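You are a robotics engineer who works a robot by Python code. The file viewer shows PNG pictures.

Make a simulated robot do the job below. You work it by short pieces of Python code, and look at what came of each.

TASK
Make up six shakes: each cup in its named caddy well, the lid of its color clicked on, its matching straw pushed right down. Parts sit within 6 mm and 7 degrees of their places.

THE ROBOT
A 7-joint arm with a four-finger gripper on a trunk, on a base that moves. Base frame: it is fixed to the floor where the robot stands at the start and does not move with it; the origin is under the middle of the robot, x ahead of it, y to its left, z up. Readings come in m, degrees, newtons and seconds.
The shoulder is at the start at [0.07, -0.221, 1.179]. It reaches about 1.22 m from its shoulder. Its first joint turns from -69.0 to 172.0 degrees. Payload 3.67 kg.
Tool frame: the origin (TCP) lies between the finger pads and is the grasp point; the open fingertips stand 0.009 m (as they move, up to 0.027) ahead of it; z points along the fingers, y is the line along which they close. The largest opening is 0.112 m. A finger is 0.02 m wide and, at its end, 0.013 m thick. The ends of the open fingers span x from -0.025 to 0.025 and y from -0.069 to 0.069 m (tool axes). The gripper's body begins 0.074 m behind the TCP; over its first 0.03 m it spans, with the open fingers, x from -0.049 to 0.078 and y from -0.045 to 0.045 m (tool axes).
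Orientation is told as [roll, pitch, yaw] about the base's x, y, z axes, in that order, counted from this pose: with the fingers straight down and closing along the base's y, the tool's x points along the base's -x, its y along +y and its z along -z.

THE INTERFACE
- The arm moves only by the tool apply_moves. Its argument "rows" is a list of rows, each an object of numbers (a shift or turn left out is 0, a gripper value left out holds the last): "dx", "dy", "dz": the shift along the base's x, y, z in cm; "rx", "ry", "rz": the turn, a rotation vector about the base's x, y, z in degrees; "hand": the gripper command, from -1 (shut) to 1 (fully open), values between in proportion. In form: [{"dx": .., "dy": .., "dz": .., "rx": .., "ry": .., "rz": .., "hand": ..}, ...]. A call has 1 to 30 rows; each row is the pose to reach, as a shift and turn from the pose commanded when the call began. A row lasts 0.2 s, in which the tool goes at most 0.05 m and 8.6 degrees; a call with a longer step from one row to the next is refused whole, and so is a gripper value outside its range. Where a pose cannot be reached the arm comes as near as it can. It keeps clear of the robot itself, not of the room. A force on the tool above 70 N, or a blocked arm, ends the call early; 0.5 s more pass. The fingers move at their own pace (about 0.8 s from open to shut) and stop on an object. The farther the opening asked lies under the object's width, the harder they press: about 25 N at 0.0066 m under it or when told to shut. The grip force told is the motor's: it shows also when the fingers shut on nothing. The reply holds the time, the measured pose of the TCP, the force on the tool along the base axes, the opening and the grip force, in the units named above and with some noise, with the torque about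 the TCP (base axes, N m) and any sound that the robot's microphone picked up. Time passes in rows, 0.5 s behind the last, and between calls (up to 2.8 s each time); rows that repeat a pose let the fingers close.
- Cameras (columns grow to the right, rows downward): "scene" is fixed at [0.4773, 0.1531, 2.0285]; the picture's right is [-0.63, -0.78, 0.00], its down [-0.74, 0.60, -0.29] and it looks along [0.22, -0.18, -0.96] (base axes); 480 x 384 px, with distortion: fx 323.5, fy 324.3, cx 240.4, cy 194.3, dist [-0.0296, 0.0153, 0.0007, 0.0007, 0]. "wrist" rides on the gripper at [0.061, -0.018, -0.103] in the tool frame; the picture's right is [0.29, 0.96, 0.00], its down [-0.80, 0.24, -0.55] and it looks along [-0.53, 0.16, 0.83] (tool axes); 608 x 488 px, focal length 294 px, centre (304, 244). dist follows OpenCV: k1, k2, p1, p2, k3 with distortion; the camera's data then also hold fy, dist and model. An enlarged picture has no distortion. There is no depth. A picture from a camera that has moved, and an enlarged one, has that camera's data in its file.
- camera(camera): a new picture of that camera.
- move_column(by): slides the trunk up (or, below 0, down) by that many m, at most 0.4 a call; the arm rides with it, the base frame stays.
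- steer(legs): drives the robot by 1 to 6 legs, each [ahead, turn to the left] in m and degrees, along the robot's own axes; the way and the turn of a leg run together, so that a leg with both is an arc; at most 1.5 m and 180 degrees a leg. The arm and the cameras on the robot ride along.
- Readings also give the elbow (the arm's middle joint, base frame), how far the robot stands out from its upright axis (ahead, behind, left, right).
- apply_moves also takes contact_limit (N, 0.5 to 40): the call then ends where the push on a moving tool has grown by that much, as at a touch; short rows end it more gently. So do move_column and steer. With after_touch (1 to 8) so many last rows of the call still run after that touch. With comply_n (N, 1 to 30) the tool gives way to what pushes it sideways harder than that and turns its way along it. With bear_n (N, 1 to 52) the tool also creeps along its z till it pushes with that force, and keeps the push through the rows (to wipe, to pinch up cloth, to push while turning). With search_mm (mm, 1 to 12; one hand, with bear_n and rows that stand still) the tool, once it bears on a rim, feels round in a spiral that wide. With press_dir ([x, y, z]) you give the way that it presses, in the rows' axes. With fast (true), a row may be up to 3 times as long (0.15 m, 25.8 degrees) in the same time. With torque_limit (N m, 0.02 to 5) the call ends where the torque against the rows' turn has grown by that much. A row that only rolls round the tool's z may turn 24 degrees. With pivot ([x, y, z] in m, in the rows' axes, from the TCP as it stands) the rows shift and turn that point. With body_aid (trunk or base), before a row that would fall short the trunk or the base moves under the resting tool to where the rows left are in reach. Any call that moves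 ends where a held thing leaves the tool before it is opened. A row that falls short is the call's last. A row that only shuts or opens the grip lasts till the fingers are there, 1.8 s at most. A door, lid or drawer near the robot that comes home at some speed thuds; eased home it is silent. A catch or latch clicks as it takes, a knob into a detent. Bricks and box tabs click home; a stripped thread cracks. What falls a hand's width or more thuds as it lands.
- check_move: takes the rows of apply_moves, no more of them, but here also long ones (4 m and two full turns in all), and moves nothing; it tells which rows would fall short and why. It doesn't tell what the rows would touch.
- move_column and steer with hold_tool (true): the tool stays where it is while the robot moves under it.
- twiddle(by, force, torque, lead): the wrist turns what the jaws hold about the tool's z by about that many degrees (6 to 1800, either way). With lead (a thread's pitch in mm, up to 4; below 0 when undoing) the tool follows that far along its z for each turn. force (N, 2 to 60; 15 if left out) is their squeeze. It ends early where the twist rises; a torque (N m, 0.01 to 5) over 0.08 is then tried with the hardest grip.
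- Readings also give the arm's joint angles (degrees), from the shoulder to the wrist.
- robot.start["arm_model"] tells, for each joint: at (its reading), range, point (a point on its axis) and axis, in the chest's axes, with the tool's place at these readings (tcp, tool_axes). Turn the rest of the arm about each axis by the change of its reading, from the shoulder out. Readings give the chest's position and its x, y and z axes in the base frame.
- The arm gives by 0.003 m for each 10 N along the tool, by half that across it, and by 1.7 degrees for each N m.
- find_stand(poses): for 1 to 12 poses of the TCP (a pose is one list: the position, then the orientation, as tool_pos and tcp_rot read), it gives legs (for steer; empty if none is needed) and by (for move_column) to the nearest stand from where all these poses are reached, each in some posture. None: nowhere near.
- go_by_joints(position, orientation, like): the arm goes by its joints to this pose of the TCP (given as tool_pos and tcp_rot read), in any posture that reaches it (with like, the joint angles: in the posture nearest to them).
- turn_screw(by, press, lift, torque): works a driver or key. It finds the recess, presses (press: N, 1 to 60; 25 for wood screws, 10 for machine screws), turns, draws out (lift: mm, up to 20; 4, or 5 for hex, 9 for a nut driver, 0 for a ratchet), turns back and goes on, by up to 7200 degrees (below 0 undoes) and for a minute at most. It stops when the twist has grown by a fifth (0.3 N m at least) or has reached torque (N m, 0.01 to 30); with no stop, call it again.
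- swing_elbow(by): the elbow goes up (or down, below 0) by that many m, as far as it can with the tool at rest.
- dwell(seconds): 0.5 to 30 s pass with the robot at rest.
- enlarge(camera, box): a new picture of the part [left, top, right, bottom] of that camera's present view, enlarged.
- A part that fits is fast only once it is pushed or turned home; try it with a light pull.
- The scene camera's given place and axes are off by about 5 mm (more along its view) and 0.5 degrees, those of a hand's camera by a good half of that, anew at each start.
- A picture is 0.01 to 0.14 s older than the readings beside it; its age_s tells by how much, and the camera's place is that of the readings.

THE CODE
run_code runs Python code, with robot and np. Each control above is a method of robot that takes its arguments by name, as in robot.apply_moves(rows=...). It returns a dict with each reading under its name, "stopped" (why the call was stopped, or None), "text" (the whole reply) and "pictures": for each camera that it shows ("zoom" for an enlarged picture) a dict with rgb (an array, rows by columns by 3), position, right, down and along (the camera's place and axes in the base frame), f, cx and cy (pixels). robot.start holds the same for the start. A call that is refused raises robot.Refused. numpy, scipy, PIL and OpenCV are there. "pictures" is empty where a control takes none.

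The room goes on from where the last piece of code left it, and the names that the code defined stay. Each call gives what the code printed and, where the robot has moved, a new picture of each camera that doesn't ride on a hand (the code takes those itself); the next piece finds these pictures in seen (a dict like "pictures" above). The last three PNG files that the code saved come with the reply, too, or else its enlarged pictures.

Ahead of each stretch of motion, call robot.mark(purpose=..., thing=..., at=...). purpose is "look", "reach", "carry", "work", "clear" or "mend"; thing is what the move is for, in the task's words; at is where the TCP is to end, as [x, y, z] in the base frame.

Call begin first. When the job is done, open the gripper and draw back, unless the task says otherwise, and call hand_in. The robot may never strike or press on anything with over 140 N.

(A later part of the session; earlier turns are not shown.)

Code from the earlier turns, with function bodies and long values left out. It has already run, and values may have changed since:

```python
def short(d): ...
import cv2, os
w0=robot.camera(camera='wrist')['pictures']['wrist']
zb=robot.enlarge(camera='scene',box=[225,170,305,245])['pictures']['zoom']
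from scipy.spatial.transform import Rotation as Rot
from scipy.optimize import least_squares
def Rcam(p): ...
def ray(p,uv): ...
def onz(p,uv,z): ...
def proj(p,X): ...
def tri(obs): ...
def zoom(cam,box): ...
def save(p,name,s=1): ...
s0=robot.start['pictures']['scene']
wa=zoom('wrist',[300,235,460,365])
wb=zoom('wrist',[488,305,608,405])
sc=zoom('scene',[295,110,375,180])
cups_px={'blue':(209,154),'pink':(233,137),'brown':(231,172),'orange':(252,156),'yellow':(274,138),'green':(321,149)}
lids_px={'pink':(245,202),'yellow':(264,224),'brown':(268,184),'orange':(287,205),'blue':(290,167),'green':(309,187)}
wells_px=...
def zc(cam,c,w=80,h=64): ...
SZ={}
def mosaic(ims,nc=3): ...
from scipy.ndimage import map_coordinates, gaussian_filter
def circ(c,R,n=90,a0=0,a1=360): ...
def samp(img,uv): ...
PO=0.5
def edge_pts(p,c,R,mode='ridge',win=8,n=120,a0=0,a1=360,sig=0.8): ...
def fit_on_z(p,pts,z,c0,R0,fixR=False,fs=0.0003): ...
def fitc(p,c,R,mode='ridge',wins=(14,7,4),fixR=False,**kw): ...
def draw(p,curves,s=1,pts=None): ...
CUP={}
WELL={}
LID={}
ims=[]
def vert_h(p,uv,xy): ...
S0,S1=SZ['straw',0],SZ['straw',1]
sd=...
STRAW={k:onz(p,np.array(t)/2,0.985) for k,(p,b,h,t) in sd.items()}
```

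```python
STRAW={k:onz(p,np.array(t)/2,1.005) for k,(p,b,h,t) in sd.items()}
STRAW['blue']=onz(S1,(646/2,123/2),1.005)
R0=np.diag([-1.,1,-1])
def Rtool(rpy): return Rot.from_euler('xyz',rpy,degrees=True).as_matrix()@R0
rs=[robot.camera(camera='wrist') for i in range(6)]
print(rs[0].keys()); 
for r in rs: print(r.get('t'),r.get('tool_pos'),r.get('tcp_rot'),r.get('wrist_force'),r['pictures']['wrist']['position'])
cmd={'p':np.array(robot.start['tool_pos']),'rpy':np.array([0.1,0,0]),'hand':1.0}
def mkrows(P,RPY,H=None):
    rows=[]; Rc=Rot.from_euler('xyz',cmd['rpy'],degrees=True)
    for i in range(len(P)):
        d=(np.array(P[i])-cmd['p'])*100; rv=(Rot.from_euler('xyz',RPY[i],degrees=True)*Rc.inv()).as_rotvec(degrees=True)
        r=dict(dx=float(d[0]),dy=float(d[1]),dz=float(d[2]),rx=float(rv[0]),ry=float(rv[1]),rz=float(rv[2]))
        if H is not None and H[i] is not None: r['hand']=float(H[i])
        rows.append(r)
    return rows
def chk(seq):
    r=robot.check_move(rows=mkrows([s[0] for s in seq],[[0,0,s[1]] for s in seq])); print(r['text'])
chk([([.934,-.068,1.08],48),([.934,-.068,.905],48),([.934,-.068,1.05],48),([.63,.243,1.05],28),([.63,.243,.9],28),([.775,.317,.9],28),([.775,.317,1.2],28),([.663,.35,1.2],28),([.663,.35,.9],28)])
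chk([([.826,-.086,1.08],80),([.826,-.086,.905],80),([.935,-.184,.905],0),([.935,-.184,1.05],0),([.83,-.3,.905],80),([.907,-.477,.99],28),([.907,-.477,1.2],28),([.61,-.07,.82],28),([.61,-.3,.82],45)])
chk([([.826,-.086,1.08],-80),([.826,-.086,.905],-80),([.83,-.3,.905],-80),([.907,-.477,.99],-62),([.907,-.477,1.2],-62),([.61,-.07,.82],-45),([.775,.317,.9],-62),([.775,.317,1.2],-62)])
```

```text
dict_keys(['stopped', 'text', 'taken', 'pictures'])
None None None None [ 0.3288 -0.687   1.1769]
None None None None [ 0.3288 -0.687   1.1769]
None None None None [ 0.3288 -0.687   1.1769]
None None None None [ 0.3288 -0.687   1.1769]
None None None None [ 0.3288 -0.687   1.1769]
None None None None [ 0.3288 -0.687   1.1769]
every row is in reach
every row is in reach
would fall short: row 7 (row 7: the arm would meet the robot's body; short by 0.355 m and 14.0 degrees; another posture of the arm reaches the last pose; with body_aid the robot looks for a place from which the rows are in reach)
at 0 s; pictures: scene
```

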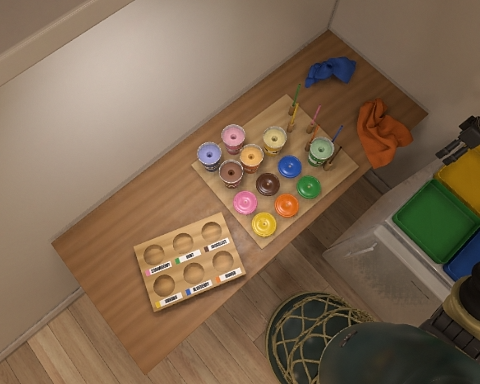

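```python
def hand_of(w): return float(np.clip(2*w/0.112-1,-1,1))
last={}; LOG=[]
def brief(r):
    print('t',r['t'],'pos',r['tool_pos'],'rot',r['tcp_rot'],'F',r['wrist_force'],'T',r['torque'],'w',r['width'],'g',r['grasp_force'],'stop',r['stopped'])
    known=('t:','tool_pos','tcp_rot','wrist_force','torque:','width','grasp_force','joint angles','elbow','trunk travel','robot x','stands out','chest ')
    for l in r['text'].split('\n'):
        if not l.startswith(known): print('   >',l)
def send(P,RPY,H=None,quiet=False,**kw):
    global last
    r=robot.apply_moves(rows=mkrows(P,RPY,H),**kw); last=r; LOG.append(r['text'])
    if r['stopped'] or any(k in kw for k in('bear_n','comply_n','search_mm')):
        cmd['p']=np.array(r['tool_pos']); cmd['rpy']=np.array(r['tcp_rot'],float)
    else:
        cmd['p']=np.array(P[-1],float); cmd['rpy']=np.array(RPY[-1],float)
    if H is not None and H[-1] is not None: cmd['hand']=H[-1]
    if not quiet or r['stopped']: brief(r)
    return r
def dense(W,rad):
    # W: rows of [x,y,z,roll,pitch,yaw,hand]; corners rounded by quadratic Beziers
    W=np.array(W,float); out=[W[0]]; n=len(W)
    L=[max(np.linalg.norm(W[i+1,:3]-W[i,:3]),1e-6) for i in range(n-1)]
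    rad=[rad]*(n-2) if np.isscalar(rad) else list(rad)
    for i in range(1,n-1):
        ri=rad[i-1]; ra,rb=(ri,ri) if np.isscalar(ri) else ri
        fa=min(ra/L[i-1],0.5 if i>1 else 1.0); fb=min(rb/L[i],0.5 if i<n-2 else 1.0)
        A=W[i]+(W[i-1]-W[i])*fa; B=W[i]+(W[i+1]-W[i])*fb
        out+=list(np.linspace(out[-1],A,60)[1:])
        t=np.linspace(0,1,60)[1:,None]; out+=list((1-t)**2*A+2*t*(1-t)*W[i]+t*t*B)
    out+=list(np.linspace(out[-1],W[-1],60)[1:])
    return np.array(out)
def plan(wps,rad=0.05,v=0.046,a=0.014,vend=None,wmax=8.0):
    # wps: (pos, yaw or rpy, width or None)
    W=[np.r_[cmd['p'],cmd['rpy'],cmd['hand']]]
    for p,y,w in wps:
        rpy=[0,0,y] if np.isscalar(y) else y
        W.append(np.r_[p,rpy,W[-1][6] if w is None else hand_of(w)])
    D=dense(W,rad)
    ds=np.maximum(np.linalg.norm(np.diff(D[:,:3],axis=0),axis=1),np.linalg.norm(np.diff(D[:,3:6],axis=0),axis=1)*v/wmax)+1e-9
    s=np.r_[0,np.cumsum(ds)]; L=s[-1]
    ss=np.linspace(0,L,2001); mid=(ss[1:]+ss[:-1])/2
    ae=a if vend is None else vend
    vv=np.minimum(v,np.minimum(np.sqrt(2*a*mid),np.sqrt(2*ae*(L-mid))))
    tt=np.r_[0,np.cumsum(np.diff(ss)/vv)]; N=max(1,int(np.ceil(tt[-1])))
    sq=np.interp(np.linspace(0,tt[-1],N+1)[1:],tt,ss)
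    Q=np.stack([np.interp(sq,s,D[:,j]) for j in range(7)],1); Q[-1]=W[-1]
    return Q
def go(wps,rad=0.05,hold=0,quiet=False,v=0.046,a=0.014,vend=None,**kw):
    Q=plan(wps,rad,v,a,vend)
    if hold: Q=np.vstack([Q]+[Q[-1:]]*hold)
    useH=any(w[2] is not None for w in wps)
    for i in range(0,len(Q),30):
        q=Q[i:i+30]; r=send(q[:,:3],q[:,3:6],list(q[:,6]) if useH else None,quiet=quiet,**kw)
        if r['stopped']: break
    return r
WP=[]
def wpic(box=None,tag=''):
    p=robot.camera(camera='wrist')['pictures']['wrist'] if box is None else zoom('wrist',box)
    p=dict(p); p['tool']=(np.array(last['tool_pos']),np.array(last['tcp_rot'],float)); p['tag']=tag; p['wrist']=True
    return p
robot.mark(purpose='reach',thing='blueberry cup',at=[0.934,-0.068,0.905])
r=go([([0.70,-0.325,1.11],25,None)])
print(r['text'])
w1=wpic(); save(w1,'w1.png',2)
```

```text
t 3.3 pos [0.7003, -0.3235, 1.1088] rot [0.0, 0.4, 24.8] F [-0.4, -0.6, 0.1] T [-0.01, 0.0, -0.01] w 0.1121 g 0.0 stop None
   > joints allow a turn about the tool's z of: [0.0, -180.0]
t: 3.3
tool_pos: [0.7003, -0.3235, 1.1088]
tcp_rot: [0.0, 0.4, 24.8]
wrist_force: [-0.4, -0.6, 0.1]
torque: [-0.01, 0.0, -0.01]
width: 0.1121
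grasp_force: 0.0
joint angles: [149.4, -12.9, -23.2, 106.6, 28.3, -52.1, -57.9]
elbow: [0.3555, -0.1186, 1.6024]
joints allow a turn about the tool's z of: [0.0, -180.0]
trunk travel left (down, up): [-0.627, 0.213]
robot x, y, heading: [-0.0034, -0.0059, -0.3]
stands out: [0.77, 0.28, 0.3, 0.404]
chest position: [-0.0001, -0.0013, 1.1794]
chest axes: [[1.0, 0.0, 0.0], [0.0, 1.0, 0.0005], [0.0, -0.0005, 1.0]]
at 3 s; pictures: scene, w1.png
```

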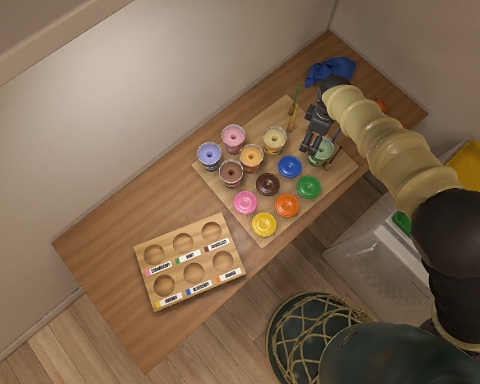

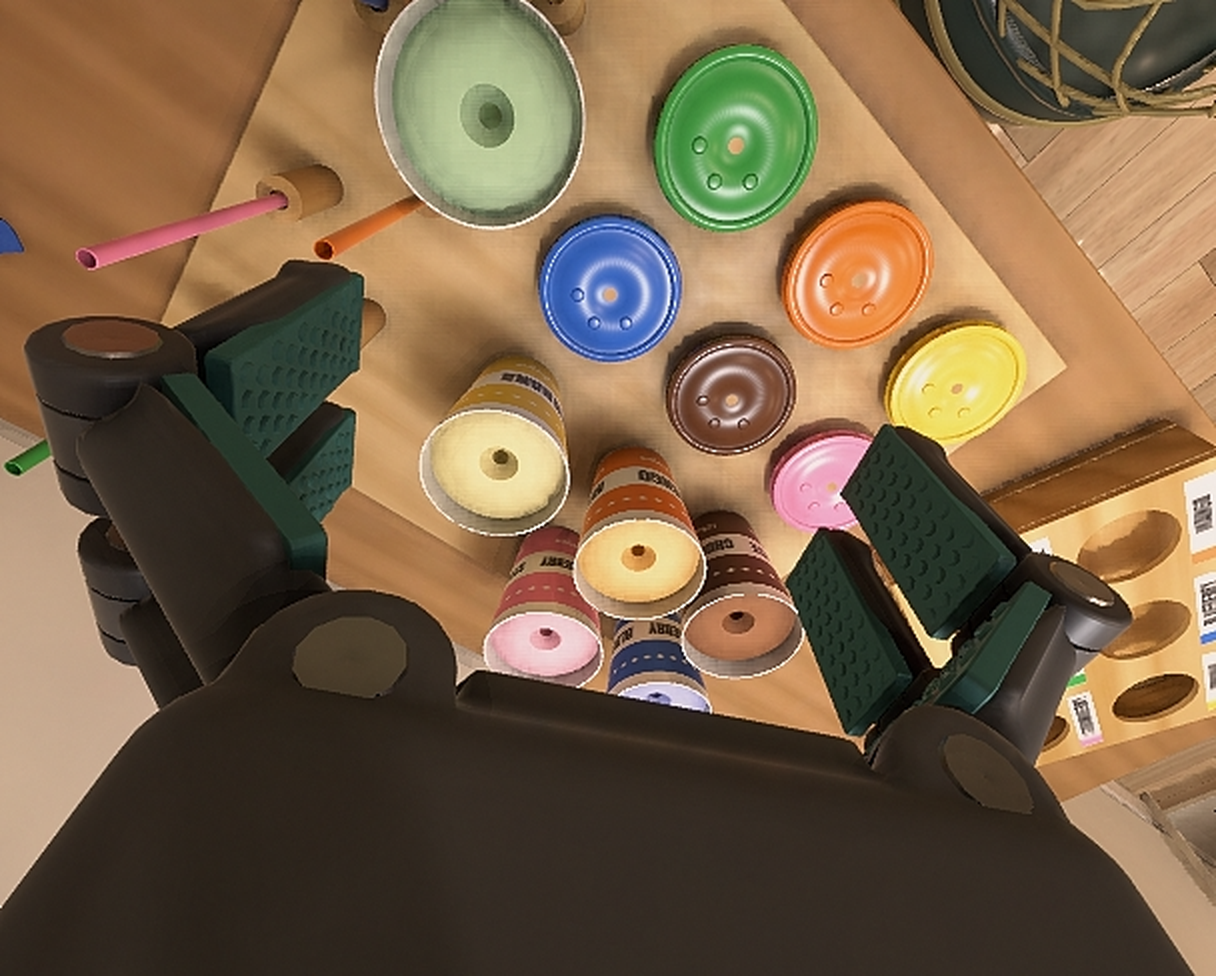

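```python
def wz(base,X,size):
    u=proj(base,X)[0]; w=size; h=size*488/608
    l=float(np.clip(u[0]-w/2,0,608-w)); t=float(np.clip(u[1]-h/2,0,488-h))
    return wpic([l,t,l+w,t+h])
w1b=wpic(); print(w1['position'],w1b['position'],w1['along'],w1b['along'])
def mount(p):
    tp,tr=p['tool']; Rt=Rtool(tr); return Rt.T@(np.array(p['position'])-tp), Rcam(p)@Rt
print(mount(w1b))
W1={}
for k in LID: W1['lid',k]=wz(w1,LID[k]+[0,0,0.005],130)
for k in CUP: W1['cup',k]=wz(w1,CUP[k],160 if k=='green' else 110)
W1['straw']=wpic([0,90,190,242]); W1['caddy']=wpic([470,200,608,380])
save(mosaic([draw(W1['lid',k],[circ(LID[k]+[0,0,0.004],.0463,40)]) for k in LID]),'m1.png')
save(mosaic([draw(W1['cup',k],[circ(CUP[k],.0437,40)]) for k in CUP]),'m2.png')
save(mosaic([draw(W1['straw'],[circ(STRAW[k],.004,10) for k in STRAW]),draw(W1['caddy'],[circ(WELL[k],.038,40) for k in WELL])],2),'m3.png',1.5)
```

```text
[ 0.6518 -0.366   1.2129] [ 0.6518 -0.366   1.2129] [ 0.4106  0.3678 -0.8343] [ 0.4106  0.3678 -0.8343]
(array([ 0.0626, -0.0182, -0.1037]), array([[ 0.2892,  0.9573, -0.0008],
       [-0.7953,  0.2398, -0.5568],
       [-0.5328,  0.1617,  0.8306]]))
at 3 s; pictures: m1.png, m2.png, m3.png
```

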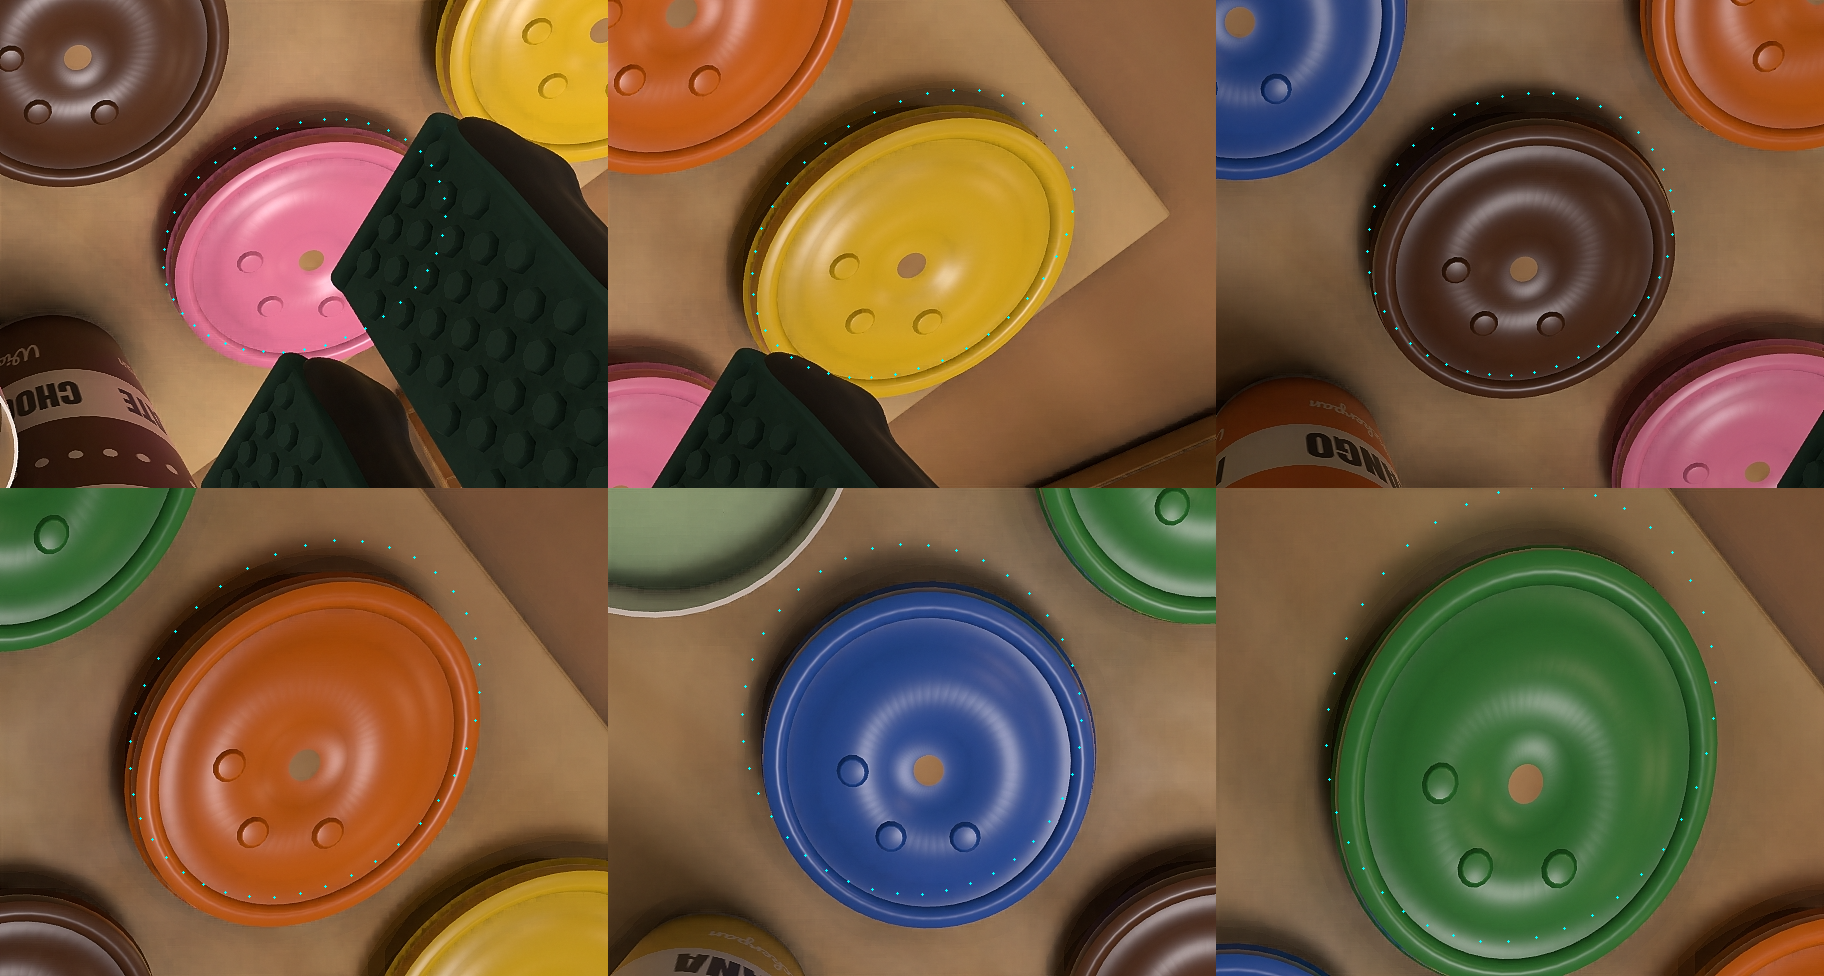

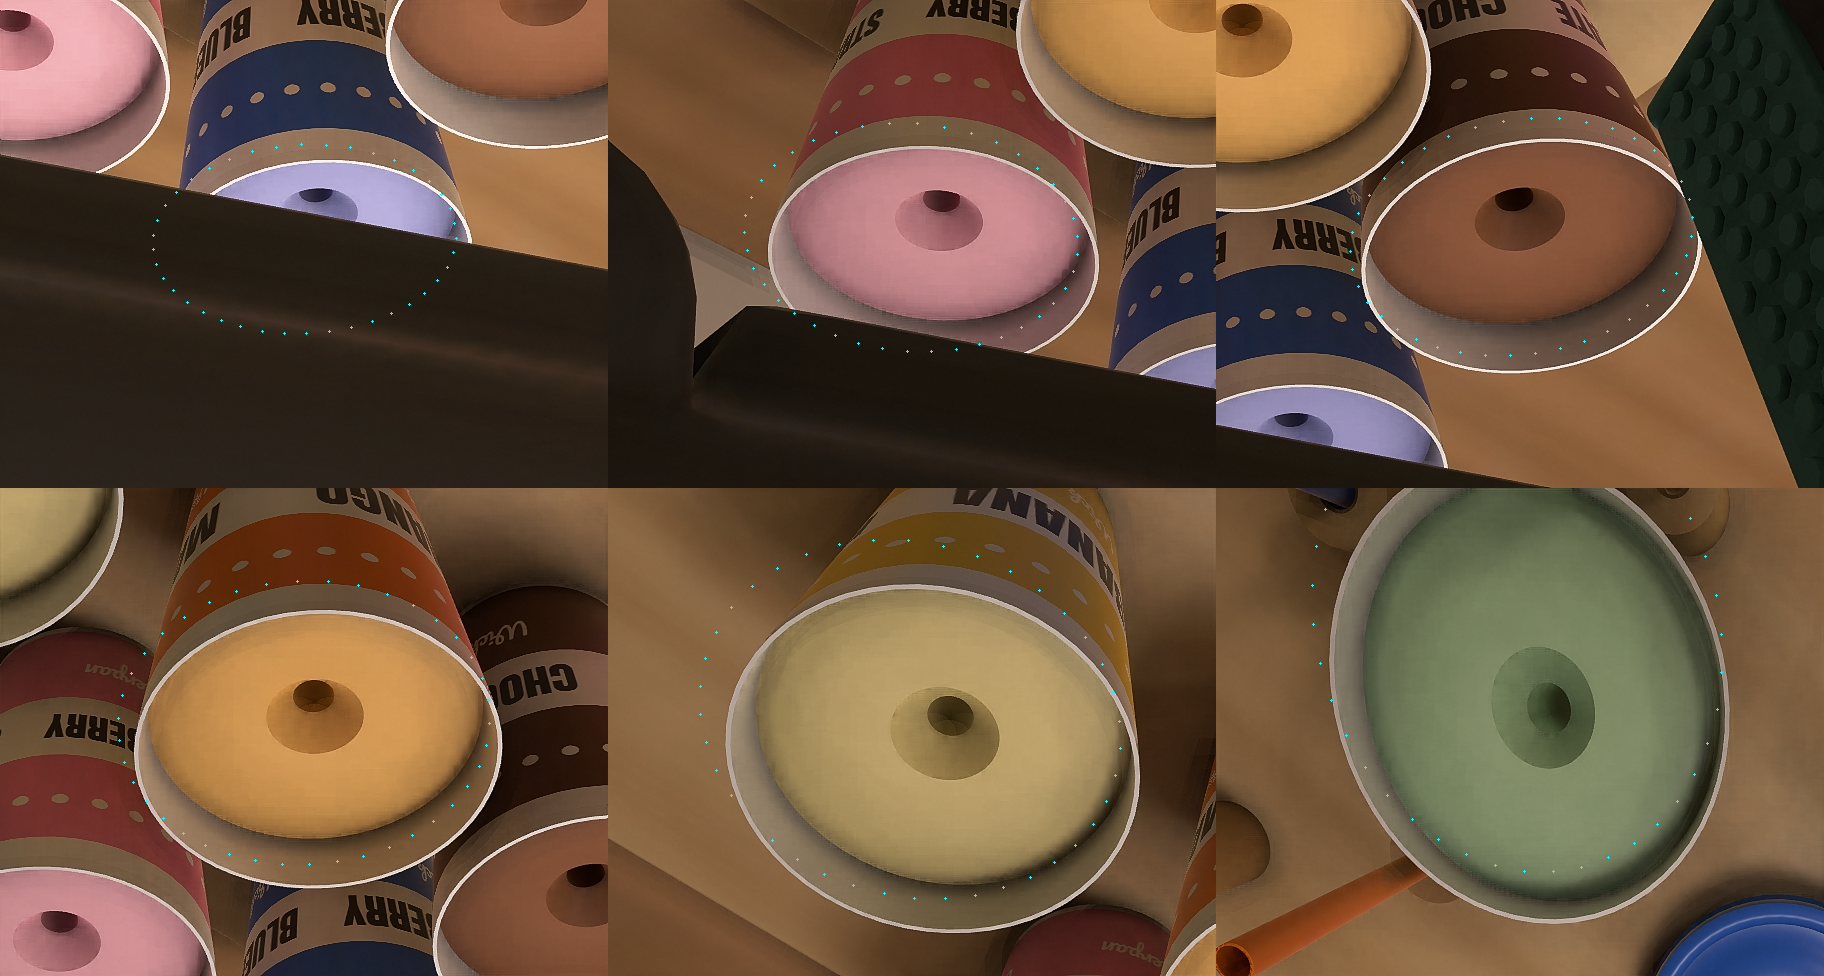

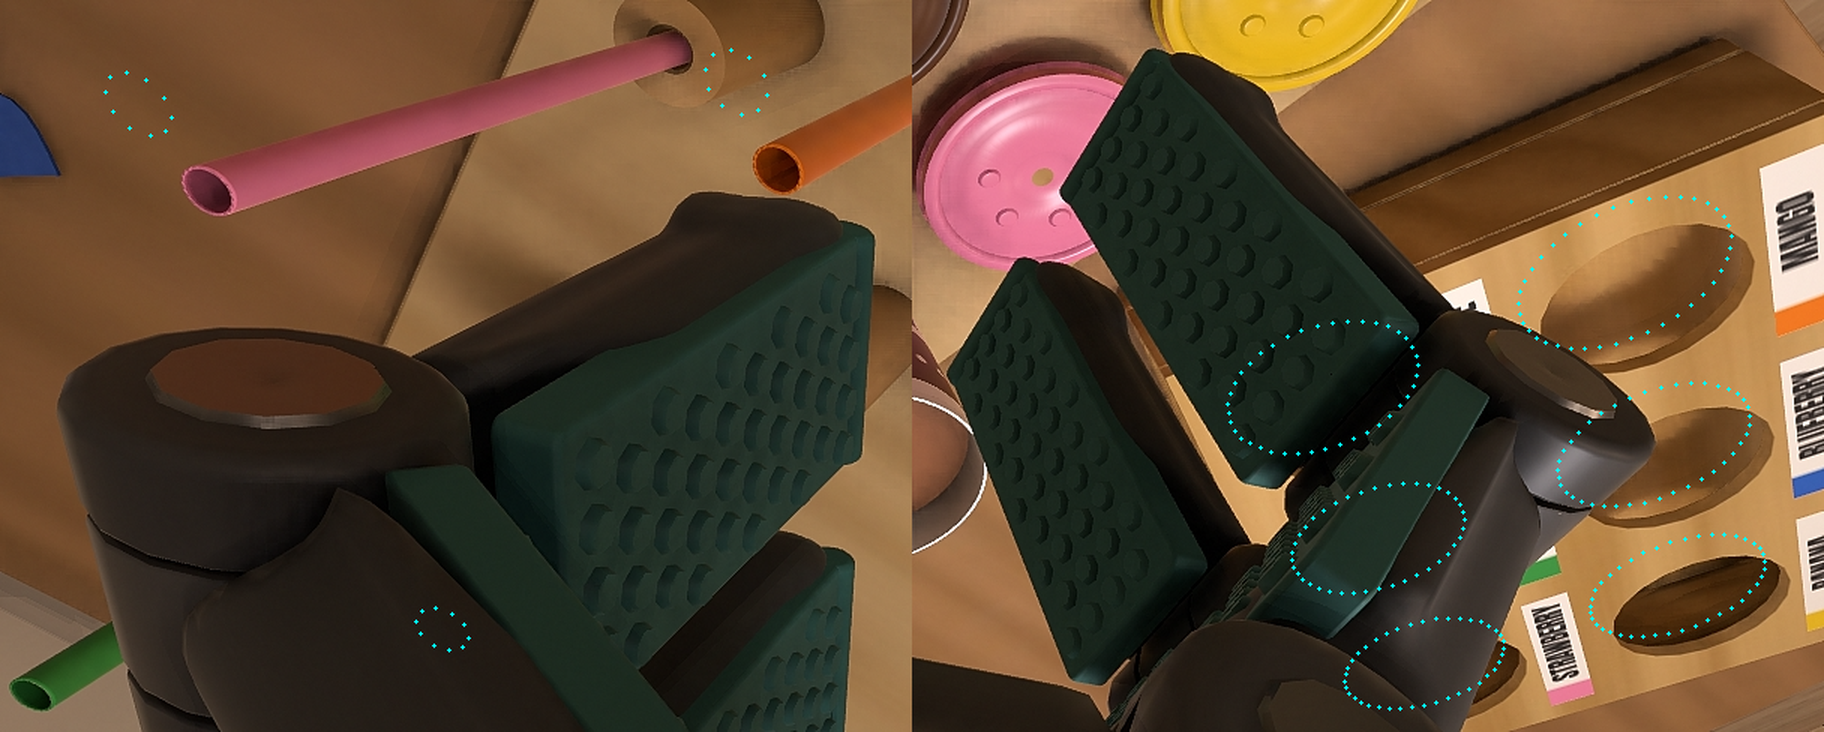

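```python
OBS=[]   # (view, feature, rays in camera frame, kind)
VIEWS={} # view -> (position, Rcam, is_wrist)
def addobs(view,p,feat,pts,kind,wrist):
    if view not in VIEWS: VIEWS[view]=(np.array(p['position'],float),Rcam(p),wrist)
    d=ray(p,pts)@np.linalg.inv(Rcam(p))
    OBS.append((view,feat,d,kind))
def fit_from_px(p,uv,z,R,mode,wins,**kw):
    return fitc(p,onz(p,uv,z),R,mode,wins,**kw)
def center_px(p,c): return proj(p,c)[0]
chk_ims=[]
# scene
for k in CUP:
    p=SZ['cup',k]; c,R,pts,e=fitc(p,CUP[k],.0437,'ridge',(4,)); addobs('s',p,('cup',k),pts[e<0.0004][::3],'circle',False)
for k in WELL:
    p=SZ['well',k]; c,R,pts,e=fitc(p,WELL[k],.038,'edge',(4,)); addobs('s',p,('well',k),pts[e<0.0007][::3],'circle',False)
hs={'pink':(241,192),'yellow':(240,192),'brown':(239,192),'orange':(239,193),'blue':(239,188),'green':(239,191)}
for k in LID:
    p=SZ['lid',k]; c,R,pts,e=fit_from_px(p,np.array(hs[k])+.5,0.827,.004,'edge',(3,2),n=40); print('s hole',k,c,round(R,4),np.median(e).round(5)); addobs('s',p,('hole',k),[center_px(p,c)],'point',False)
for k,(p,b,h,t) in sd.items(): addobs('s',p,('straw',k),[np.array(t)/2+.25],'point',False)
addobs('s',S1,('straw','blue'),[(646/2+.25,123/2+.25)],'point',False)
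addobs('s',sc,('board',0),[(739/2,622/2)],'point',False)
addobs('s',SZ['lid','yellow'],('board',1),[(707.5-480,342.5)],'point',False)
addobs('s',SZ['well','orange'],('caddy',0),[(1339.5-960,650.5-384)],'point',False)
# wrist 0
addobs('w0',wa,('board',0),[(359/1.5,97/1.5)],'point',True)
for k,uv in {'yellow':(716/1.5,271/1.5),'pink':(413/1.5,515/1.5)}.items():
    c,R,pts,e=fit_from_px(wb,uv,0.827,.004,'edge',(3,2),n=40); print('w0 hole',k,c,round(R,4),np.median(e).round(5)); addobs('w0',wb,('hole',k),[center_px(wb,c)],'point',True)
# wrist 1
h1={'pink':(311,260),'yellow':(911-608,265),'brown':(1523-1216,269),'orange':(304,765-488),'blue':(929-608,770-488),'green':(1525-1216,784-488)}
for k in LID:
    p=W1['lid',k]; c,R,pts,e=fit_from_px(p,np.array(h1[k])+.5,0.827,.004,'edge',(4,2),n=40); print('w1 hole',k,c,round(R,4),np.median(e).round(5)); addobs('w1',p,('hole',k),[center_px(p,c)],'point',True)
for k in ['pink','brown','orange','yellow','green']:
    p=W1['cup',k]; c,R,pts,e=fitc(p,CUP[k]+[0.008,0.006,0],.0437,'ridge',(20,10,4),sig=1.2); print('w1 cup',k,c,round(R,4),np.median(e).round(5),(e<.0004).mean()); addobs('w1',p,('cup',k),pts[e<0.0004][::3],'circle',True)
    chk_ims.append(draw(p,[circ(c,R,40)]))
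for k,uv in {'pink':(208,190),'orange':(777,168),'green':(30,693)}.items(): addobs('w1',W1['straw'],('straw',k),[np.array(uv)/1.5+.3],'point',True)
addobs('w1',W1['lid','yellow'],('board',1),[(1168.5-608,214.5)],'point',True)
p=W1['caddy']; c,R,pts,e=fit_from_px(p,((1703-912)/1.5,603/1.5),0.84,.038,'edge',(8,4)); print(c,R,np.median(e)); chk_ims.append(draw(p,[circ(c,R,40)]))
addobs('w1',p,('well','yellow'),pts[e<0.001][::3],'circle',True)
save(mosaic(chk_ims),'m1.png')
```

```text
s hole pink [ 0.721  -0.0692  0.827 ] 0.0042 2e-05
s hole yellow [ 0.61   -0.0701  0.827 ] 0.0042 4e-05
s hole brown [ 0.722  -0.1849  0.827 ] 0.0042 1e-05
s hole orange [ 0.611  -0.1857  0.827 ] 0.0042 2e-05
s hole blue [ 0.723 -0.301  0.827] 0.0042 1e-05
s hole green [ 0.6121 -0.3019  0.827 ] 0.0042 1e-05
w0 hole yellow [ 0.6115 -0.0697  0.827 ] 0.0041 5e-05
w0 hole pink [ 0.7203 -0.0682  0.827 ] 0.0041 5e-05
w1 hole pink [ 0.7246 -0.0646  0.827 ] 0.0041 5e-05
w1 hole yellow [ 0.6149 -0.0666  0.827 ] 0.0042 3e-05
w1 hole brown [ 0.7267 -0.1794  0.827 ] 0.0042 3e-05
w1 hole orange [ 0.6171 -0.1814  0.827 ] 0.0042 3e-05
w1 hole blue [ 0.7289 -0.2941  0.827 ] 0.0042 2e-05
w1 hole green [ 0.6193 -0.2961  0.827 ] 0.0042 3e-05
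w1 cup pink [ 0.9373 -0.1748  0.92  ] 0.0433 8e-05 0.8583333333333333
w1 cup brown [ 0.8288 -0.0786  0.92  ] 0.0433 6e-05 0.9416666666666667
w1 cup orange [ 0.8323 -0.1767  0.92  ] 0.0434 4e-05 1.0
w1 cup yellow [ 0.8343 -0.2919  0.92  ] 0.0434 4e-05 1.0
w1 cup green [ 0.6914 -0.4012  0.92  ] 0.0434 5e-05 1.0
[0.662  0.3755 0.84  ] 0.03846338740422179 0.00014670528984047151
at 3 s; pictures: m1.png
```

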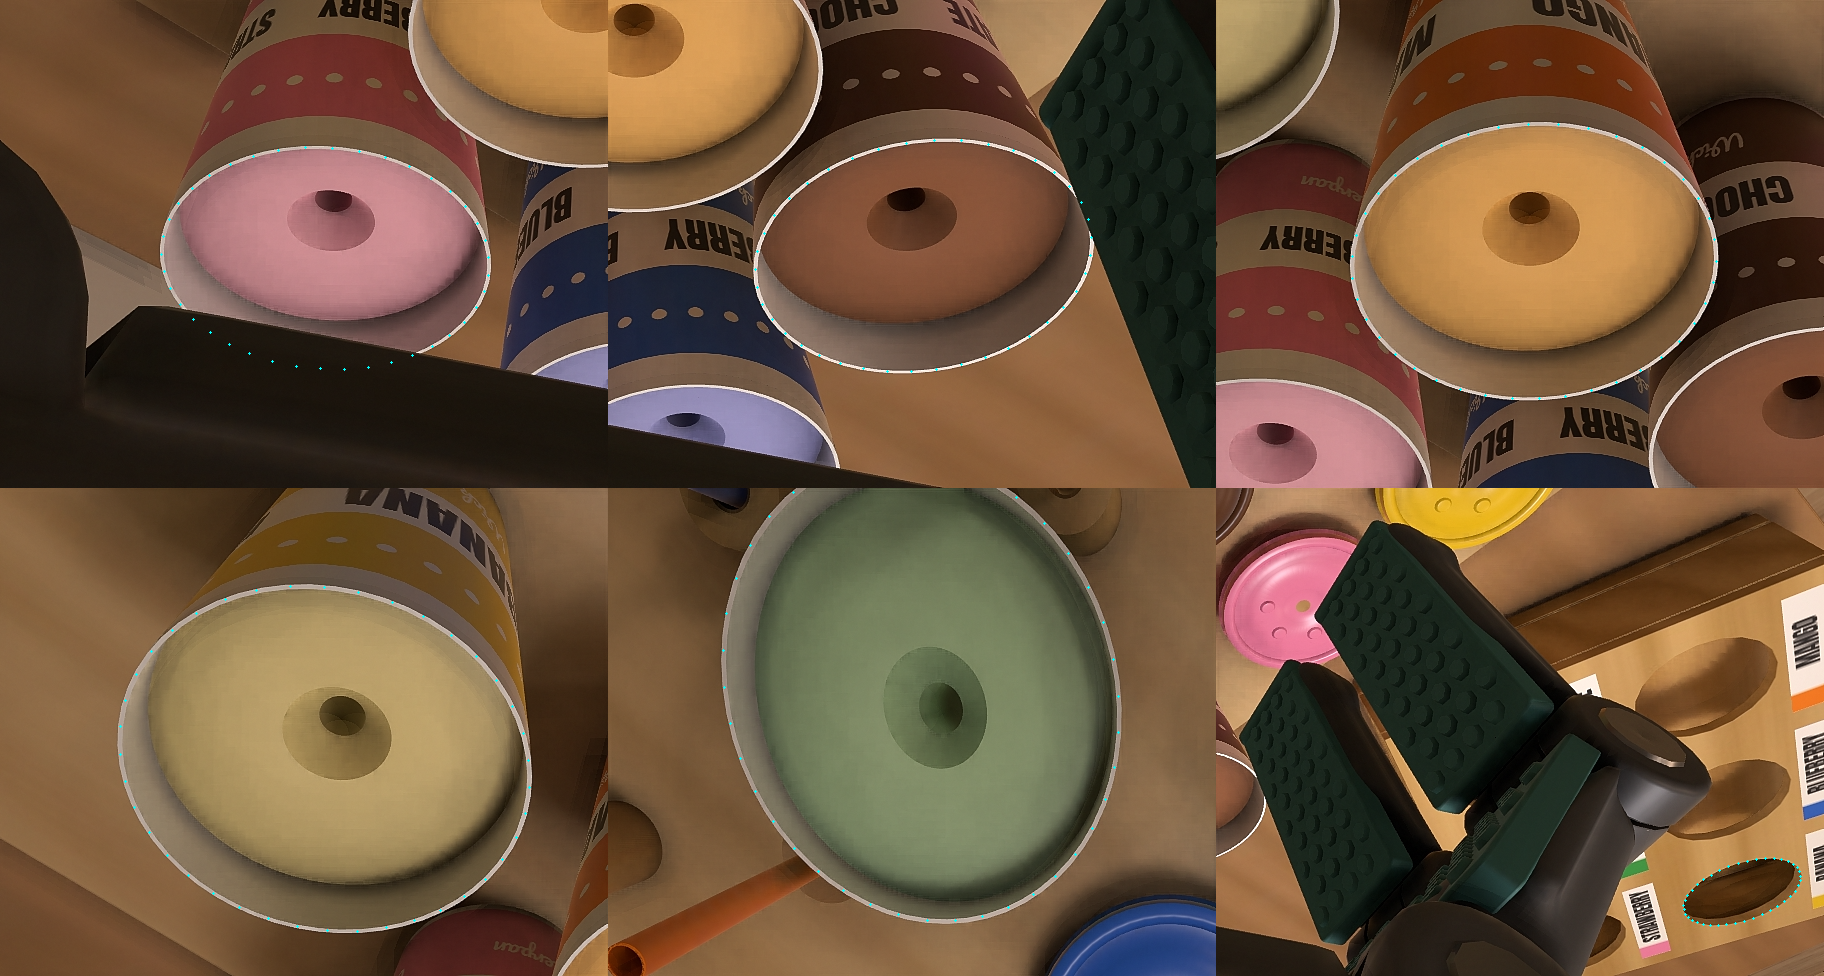

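```python
FE={}  # feature -> xy
for k in CUP: FE['cup',k]=CUP[k][:2].copy(); FE['well',k]=WELL[k][:2].copy(); FE['hole',k]=LID[k][:2].copy(); FE['straw',k]=STRAW[k][:2].copy()
FE['board',0]=np.array([.55,-.525]); FE['board',1]=np.array([.55,0.]); FE['caddy',0]=np.array([.516,.1])
ZS={'cup':0.92,'well':0.84,'hole':0.827,'straw':1.005,'board':0.805,'caddy':0.84}
RS={'cup':0.0437,'well':0.038}
CAL={'s':np.zeros(6),'w':np.zeros(6)}; VN={}
def corr_pose(pos,Rc,d):
    # d: shift (camera axes) and small turn (camera axes)
    return pos+Rc.T@d[:3], Rot.from_rotvec(d[3:]).as_matrix().T@Rc
def orth(Rc):
    U,_,Vt=np.linalg.svd(Rc); return U@Vt
SIG_V=np.r_[[0.0005]*3,[np.radians(0.08)]*3]
def solve(verbose=True,extra=None):
    fk=sorted({o[1] for o in OBS},key=str); zk=sorted({f[0] for f in fk}); rk=[k for k in zk if k in RS]; vk=[v for v in VIEWS if VIEWS[v][2]]
    x0=np.r_[CAL['s'],CAL['w'],np.concatenate([VN.get(v,np.zeros(6)) for v in vk]),np.concatenate([FE[f] for f in fk]),[ZS[k] for k in zk],[RS[k] for k in rk]]
    def unpack(x):
        i=12; vn={v:x[i+6*j:i+6*j+6] for j,v in enumerate(vk)}; i+=6*len(vk)
        fe={f:x[i+2*j:i+2*j+2] for j,f in enumerate(fk)}; i+=2*len(fk)
        zs=dict(zip(zk,x[i:i+len(zk)])); i+=len(zk); return x[:6],x[6:12],vn,fe,zs,dict(zip(rk,x[i:]))
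    def res(x,detail=False):
        cs,cw,vn,fe,zs,rr=unpack(x); out=[]; det=[]
        poses={v:corr_pose(P,orth(Rc),(cw+vn[v]) if w else cs) for v,(P,Rc,w) in VIEWS.items()}
        for v,f,d,kind in OBS:
            P,Rc=poses[v]; D=d@Rc; z=zs[f[0]]; t=(z-P[2])/D[:,2]; X=P[:2]+D[:,:2]*t[:,None]
            sg=0.00015+0.0002*np.mean(t)
            if kind=='circle': e=np.linalg.norm(X-fe[f],axis=1)-rr[f[0]]; out.append(e/sg/np.sqrt(max(1,len(e)/6)))
            else: e=(X-fe[f]).ravel(); out.append(e/sg/(1 if f[0] in('hole','lhole') else 2.5))
            det.append((v,f,np.sqrt(np.mean(e**2))))
        if detail: return det
        out+= [cs/np.r_[.004,.004,.007,[np.radians(.4)]*3], cw/np.r_[[.002]*3,[np.radians(.25)]*3]]+[vn[v]/SIG_V for v in vk]
        if extra: out.append(extra(fe,zs,rr))
        return np.concatenate(out)
    r=least_squares(res,x0,loss='soft_l1',f_scale=2.0,x_scale=0.001)
    cs,cw,vn,fe,zs,rr=unpack(r.x); CAL['s']=cs.copy();CAL['w']=cw.copy();VN.update(vn);FE.update(fe);ZS.update(zs);RS.update(rr)
    cov=np.linalg.pinv(r.jac.T@r.jac); sd_=unpack(np.sqrt(np.diag(cov)))
    if verbose:
        f6=lambda d:np.r_[d[:3]*1000,np.degrees(d[3:])].round(2)
        print('cost',round(r.cost,1),'scene',f6(cs),'wrist',f6(cw),'+-',f6(sd_[1]))
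        for v in vk: print('  ',v,f6(vn[v]))
        print({k:(round(zs[k],4),round(sd_[4][k],4)) for k in zk},{k:round(v,4) for k,v in rr.items()})
        for f in fk: print('  ',f,fe[f],(sd_[3][f]*1000).round(1))
        print([(v,f,round(e*1000,2)) for v,f,e in res(r.x,True) if e>0.0005])
def fix(p,view=None):
    q=dict(p); w=p.get('wrist',False)
    d=(CAL['w']+(VN.get(view,0) if view else 0)) if w else CAL['s']
    P,Rc=corr_pose(np.array(p['position'],float),orth(Rcam(p)),d)
    q['position']=P; q['right'],q['down'],q['along']=Rc; return q
solve()
```

```text
cost 17.9 scene [-7.36  0.72  4.88 -0.03 -0.03 -0.46] wrist [-0.06 -0.63 -0.93 -0.09 -0.11  0.04] +- [1.89 1.9  1.98 0.08 0.11 0.14]
   w0 [-0.04  0.06 -0.01 -0.03 -0.01 -0.02]
   w1 [ 0.03 -0.09 -0.05  0.02  0.    0.02]
{'board': (np.float64(0.8001), np.float64(0.0027)), 'caddy': (np.float64(0.8022), np.float64(0.0001)), 'cup': (np.float64(0.9192), np.float64(0.0024)), 'hole': (np.float64(0.8242), np.float64(0.0027)), 'straw': (np.float64(1.002), np.float64(0.0026)), 'well': (np.float64(0.8513), np.float64(0.0028))} {'cup': np.float64(0.0436), 'well': np.float64(0.0376)}
   ('board', 0) [ 0.5575 -0.5223] [2.2 2. ]
   ('board', 1) [ 0.5492 -0.0011] [2.1 2.1]
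   ('caddy', 0) [0.5175 0.1015] [2.4 2.5]
   ('cup', 'blue') [ 0.937  -0.0594] [2.7 2.4]
   ('cup', 'brown') [ 0.8298 -0.0783] [2.3 2.2]
   ('cup', 'green') [ 0.6911 -0.4021] [2.1 2. ]
   ('cup', 'orange') [ 0.8332 -0.1768] [2.3 2.1]
   ('cup', 'pink') [ 0.9389 -0.1751] [2.6 2.3]
   ('cup', 'yellow') [ 0.8351 -0.2927] [2.3 2.1]
   ('hole', 'blue') [ 0.7294 -0.2943] [2.2 2. ]
   ('hole', 'brown') [ 0.7275 -0.1786] [2.1 2. ]
   ('hole', 'green') [ 0.6189 -0.2962] [2.  1.9]
   ('hole', 'orange') [ 0.6169 -0.1805] [2.  1.9]
   ('hole', 'pink') [ 0.7255 -0.0629] [2.2 2.1]
   ('hole', 'yellow') [ 0.615  -0.0648] [2. 2.]
   ('straw', 'blue') [ 0.6923 -0.472 ] [2.4 2.4]
   ('straw', 'brown') [ 0.6354 -0.4122] [2.2 2.2]
   ('straw', 'green') [ 0.9139 -0.4681] [2.9 2.5]
   ('straw', 'orange') [ 0.7467 -0.4104] [2.3 2.1]
   ('straw', 'pink') [ 0.8031 -0.4696] [2.5 2.3]
   ('straw', 'yellow') [ 0.8573 -0.4085] [2.7 2.5]
   ('well', 'blue') [0.6313 0.2472] [2.4 2.7]
   ('well', 'brown') [0.71   0.1088] [2.3 2.4]
   ('well', 'green') [0.7413 0.2148] [2.5 2.7]
   ('well', 'orange') [0.5999 0.141 ] [2.2 2.4]
   ('well', 'pink') [0.7726 0.3208] [2.7 3.1]
   ('well', 'yellow') [0.6627 0.3533] [2.6 3.1]
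[]
at 3 s; pictures: none, as the robot has not moved
```

```python
r=go([([0.937,-0.0594,1.04],48,None),([0.937,-0.0594,0.985],48,None)],rad=0.06)
w2=wpic(); print(mount(w2)); print(w2['position'])
def P3(f): return np.r_[FE[f],ZS[f[0]]]
def overlay(p,s=2,view=None):
    C=[circ(P3(f),RS.get(f[0],.004),40 if f[0] in RS else 8) for f in FE if f[0] in('cup','well','hole','straw','pcup','lhole')]
    q=fix(p,view); C=[c for c in C if ((c-q['position'])@q['along']).min()>0.02]
    return draw(q,C,s)
save(overlay(w2),'w2.png')
```

```text
t 6.2 pos [0.9386, -0.0583, 0.9847] rot [-0.2, -0.1, 47.8] F [0.2, -0.1, 0.8] T [-0.03, 0.03, -0.02] w 0.1121 g 0.0 stop None
   > joints allow a turn about the tool's z of: [80.0, -160.0]
(array([ 0.0622, -0.0149, -0.1036]), array([[ 0.2872,  0.9578,  0.0002],
       [-0.7972,  0.2393, -0.5542],
       [-0.5309,  0.1591,  0.8324]]))
[ 0.9075 -0.1143  1.0882]
at 6 s; pictures: scene, w2.png
```

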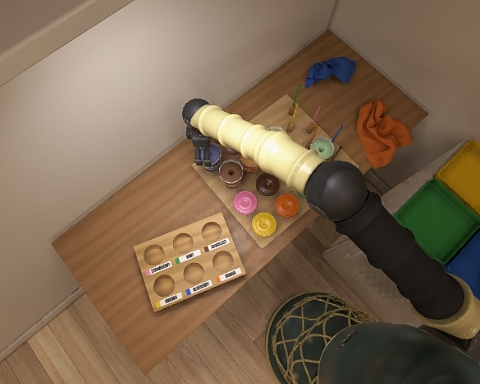

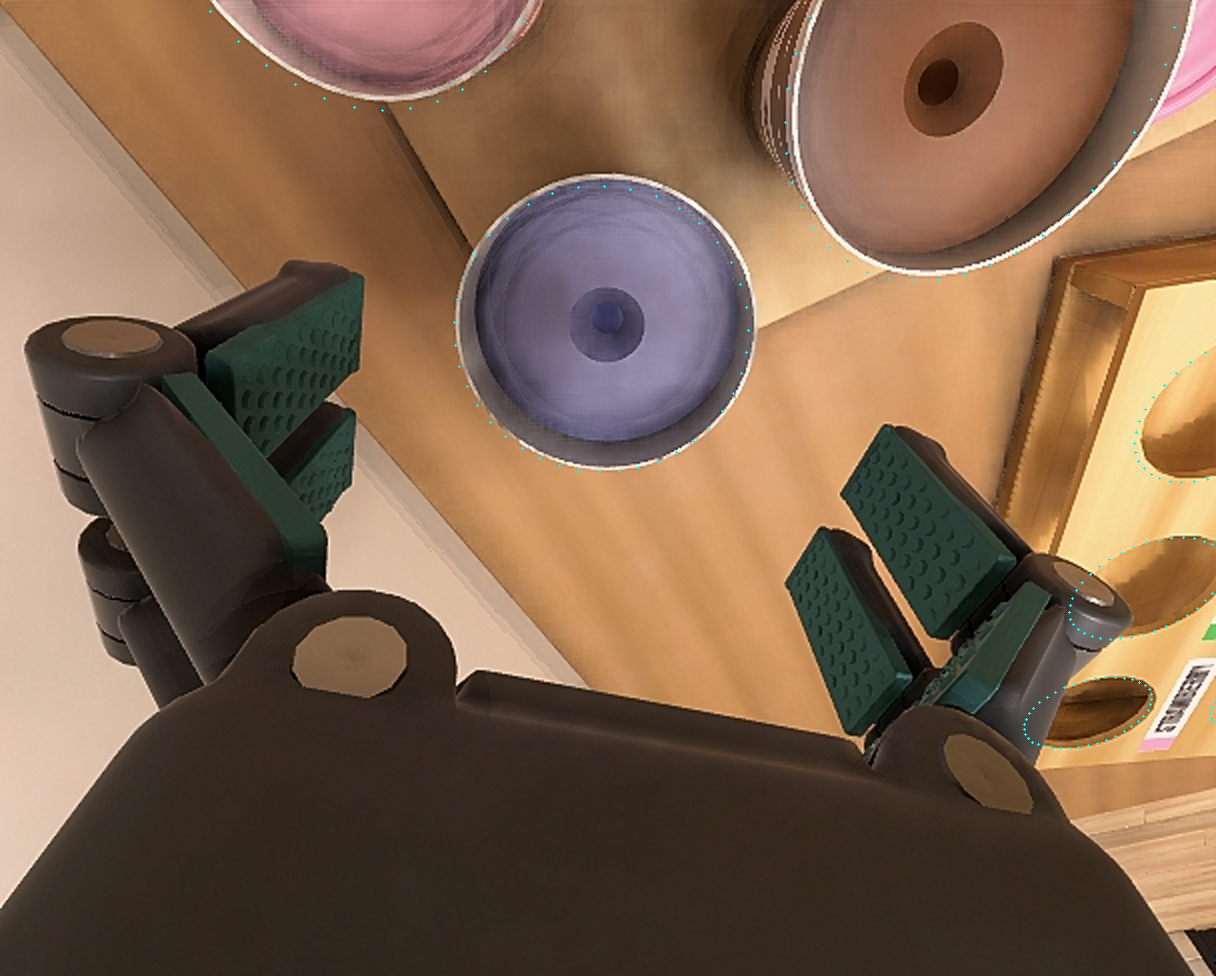

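```python
r=robot.camera(camera='wrist'); print(r['text'], r['taken']); p=r['pictures']['wrist']; print(p['position'],p['along'],p['right'],p['age_s'])
print(w2['position'],w2['along'],w2['right'],w2['age_s'])
print(last['text'])
M_P=np.array([0.061,-0.018,-0.103])
_al=-M_P/np.linalg.norm(M_P); print(_al)
for w,rpy in ((w0,[0,0,0]),(w1,[0,0,25]),(w2,[0,0,48])): print(Rcam(w)@Rtool(rpy))
W2={}
W2['blue']=wz(fix(w2),P3(('cup','blue')),220)
W2['brown']=wpic([370,0,608,191]); W2['pink']=wpic([90,0,290,160]); W2['caddy']=wpic([408,110,608,390])
ims=[]
for k in ('blue','brown','pink'):
    p=fix(W2[k]); c,R,pts,e=fitc(p,P3(('cup',k)),.0436,'ridge',(25,10,5),sig=1.6); print(k,c,R,np.median(e),len(pts)); ims.append(draw(p,[circ(c,R,40)]))
ims.append(W2['caddy']['rgb'])
save(mosaic(ims,2),'m1.png')
```

```text
taken 
[ 0.9075 -0.1143  1.0882] [ 0.2419  0.4993 -0.832 ] [-0.9025  0.4306 -0.004 ] 0.032
[ 0.9075 -0.1143  1.0882] [ 0.2419  0.4993 -0.832 ] [-0.9025  0.4306 -0.004 ] 0.032
t: 6.2
tool_pos: [0.9386, -0.0583, 0.9847]
tcp_rot: [-0.2, -0.1, 47.8]
wrist_force: [0.2, -0.1, 0.8]
torque: [-0.03, 0.03, -0.02]
width: 0.1121
grasp_force: 0.0
joint angles: [123.7, -12.6, -0.1, 65.4, 8.2, -57.8, -41.7]
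elbow: [0.5123, -0.1093, 1.4281]
joints allow a turn about the tool's z of: [80.0, -160.0]
trunk travel left (down, up): [-0.627, 0.213]
robot x, y, heading: [-0.0034, -0.0059, -0.3]
stands out: [1.009, 0.28, 0.3, 0.301]
chest position: [-0.0001, 0.0005, 1.1785]
chest axes: [[1.0, 0.0002, -0.0002], [-0.0002, 1.0, -0.0001], [0.0002, 0.0001, 1.0]]
[-0.5039  0.1487  0.8509]
[[ 0.2883  0.9575 -0.0014]
 [-0.798   0.2395 -0.553 ]
 [-0.5292  0.1606  0.8332]]
[[ 0.2858  0.9583 -0.0028]
 [-0.8     0.237  -0.5512]
 [-0.5276  0.1598  0.8343]]
[[ 0.2839  0.9588  0.004 ]
 [-0.7971  0.2384 -0.5548]
 [-0.5329  0.1543  0.832 ]]
blue [ 0.9349 -0.0606  0.9192] 0.04401856928214783 6.24080840427553e-05 120
brown [ 0.8268 -0.0796  0.9192] 0.04385503884872358 4.339984372241437e-05 72
pink [ 0.935  -0.1791  0.9192] 0.04663166811412092 0.0001523103496262057 34
at 6 s; pictures: m1.png
```

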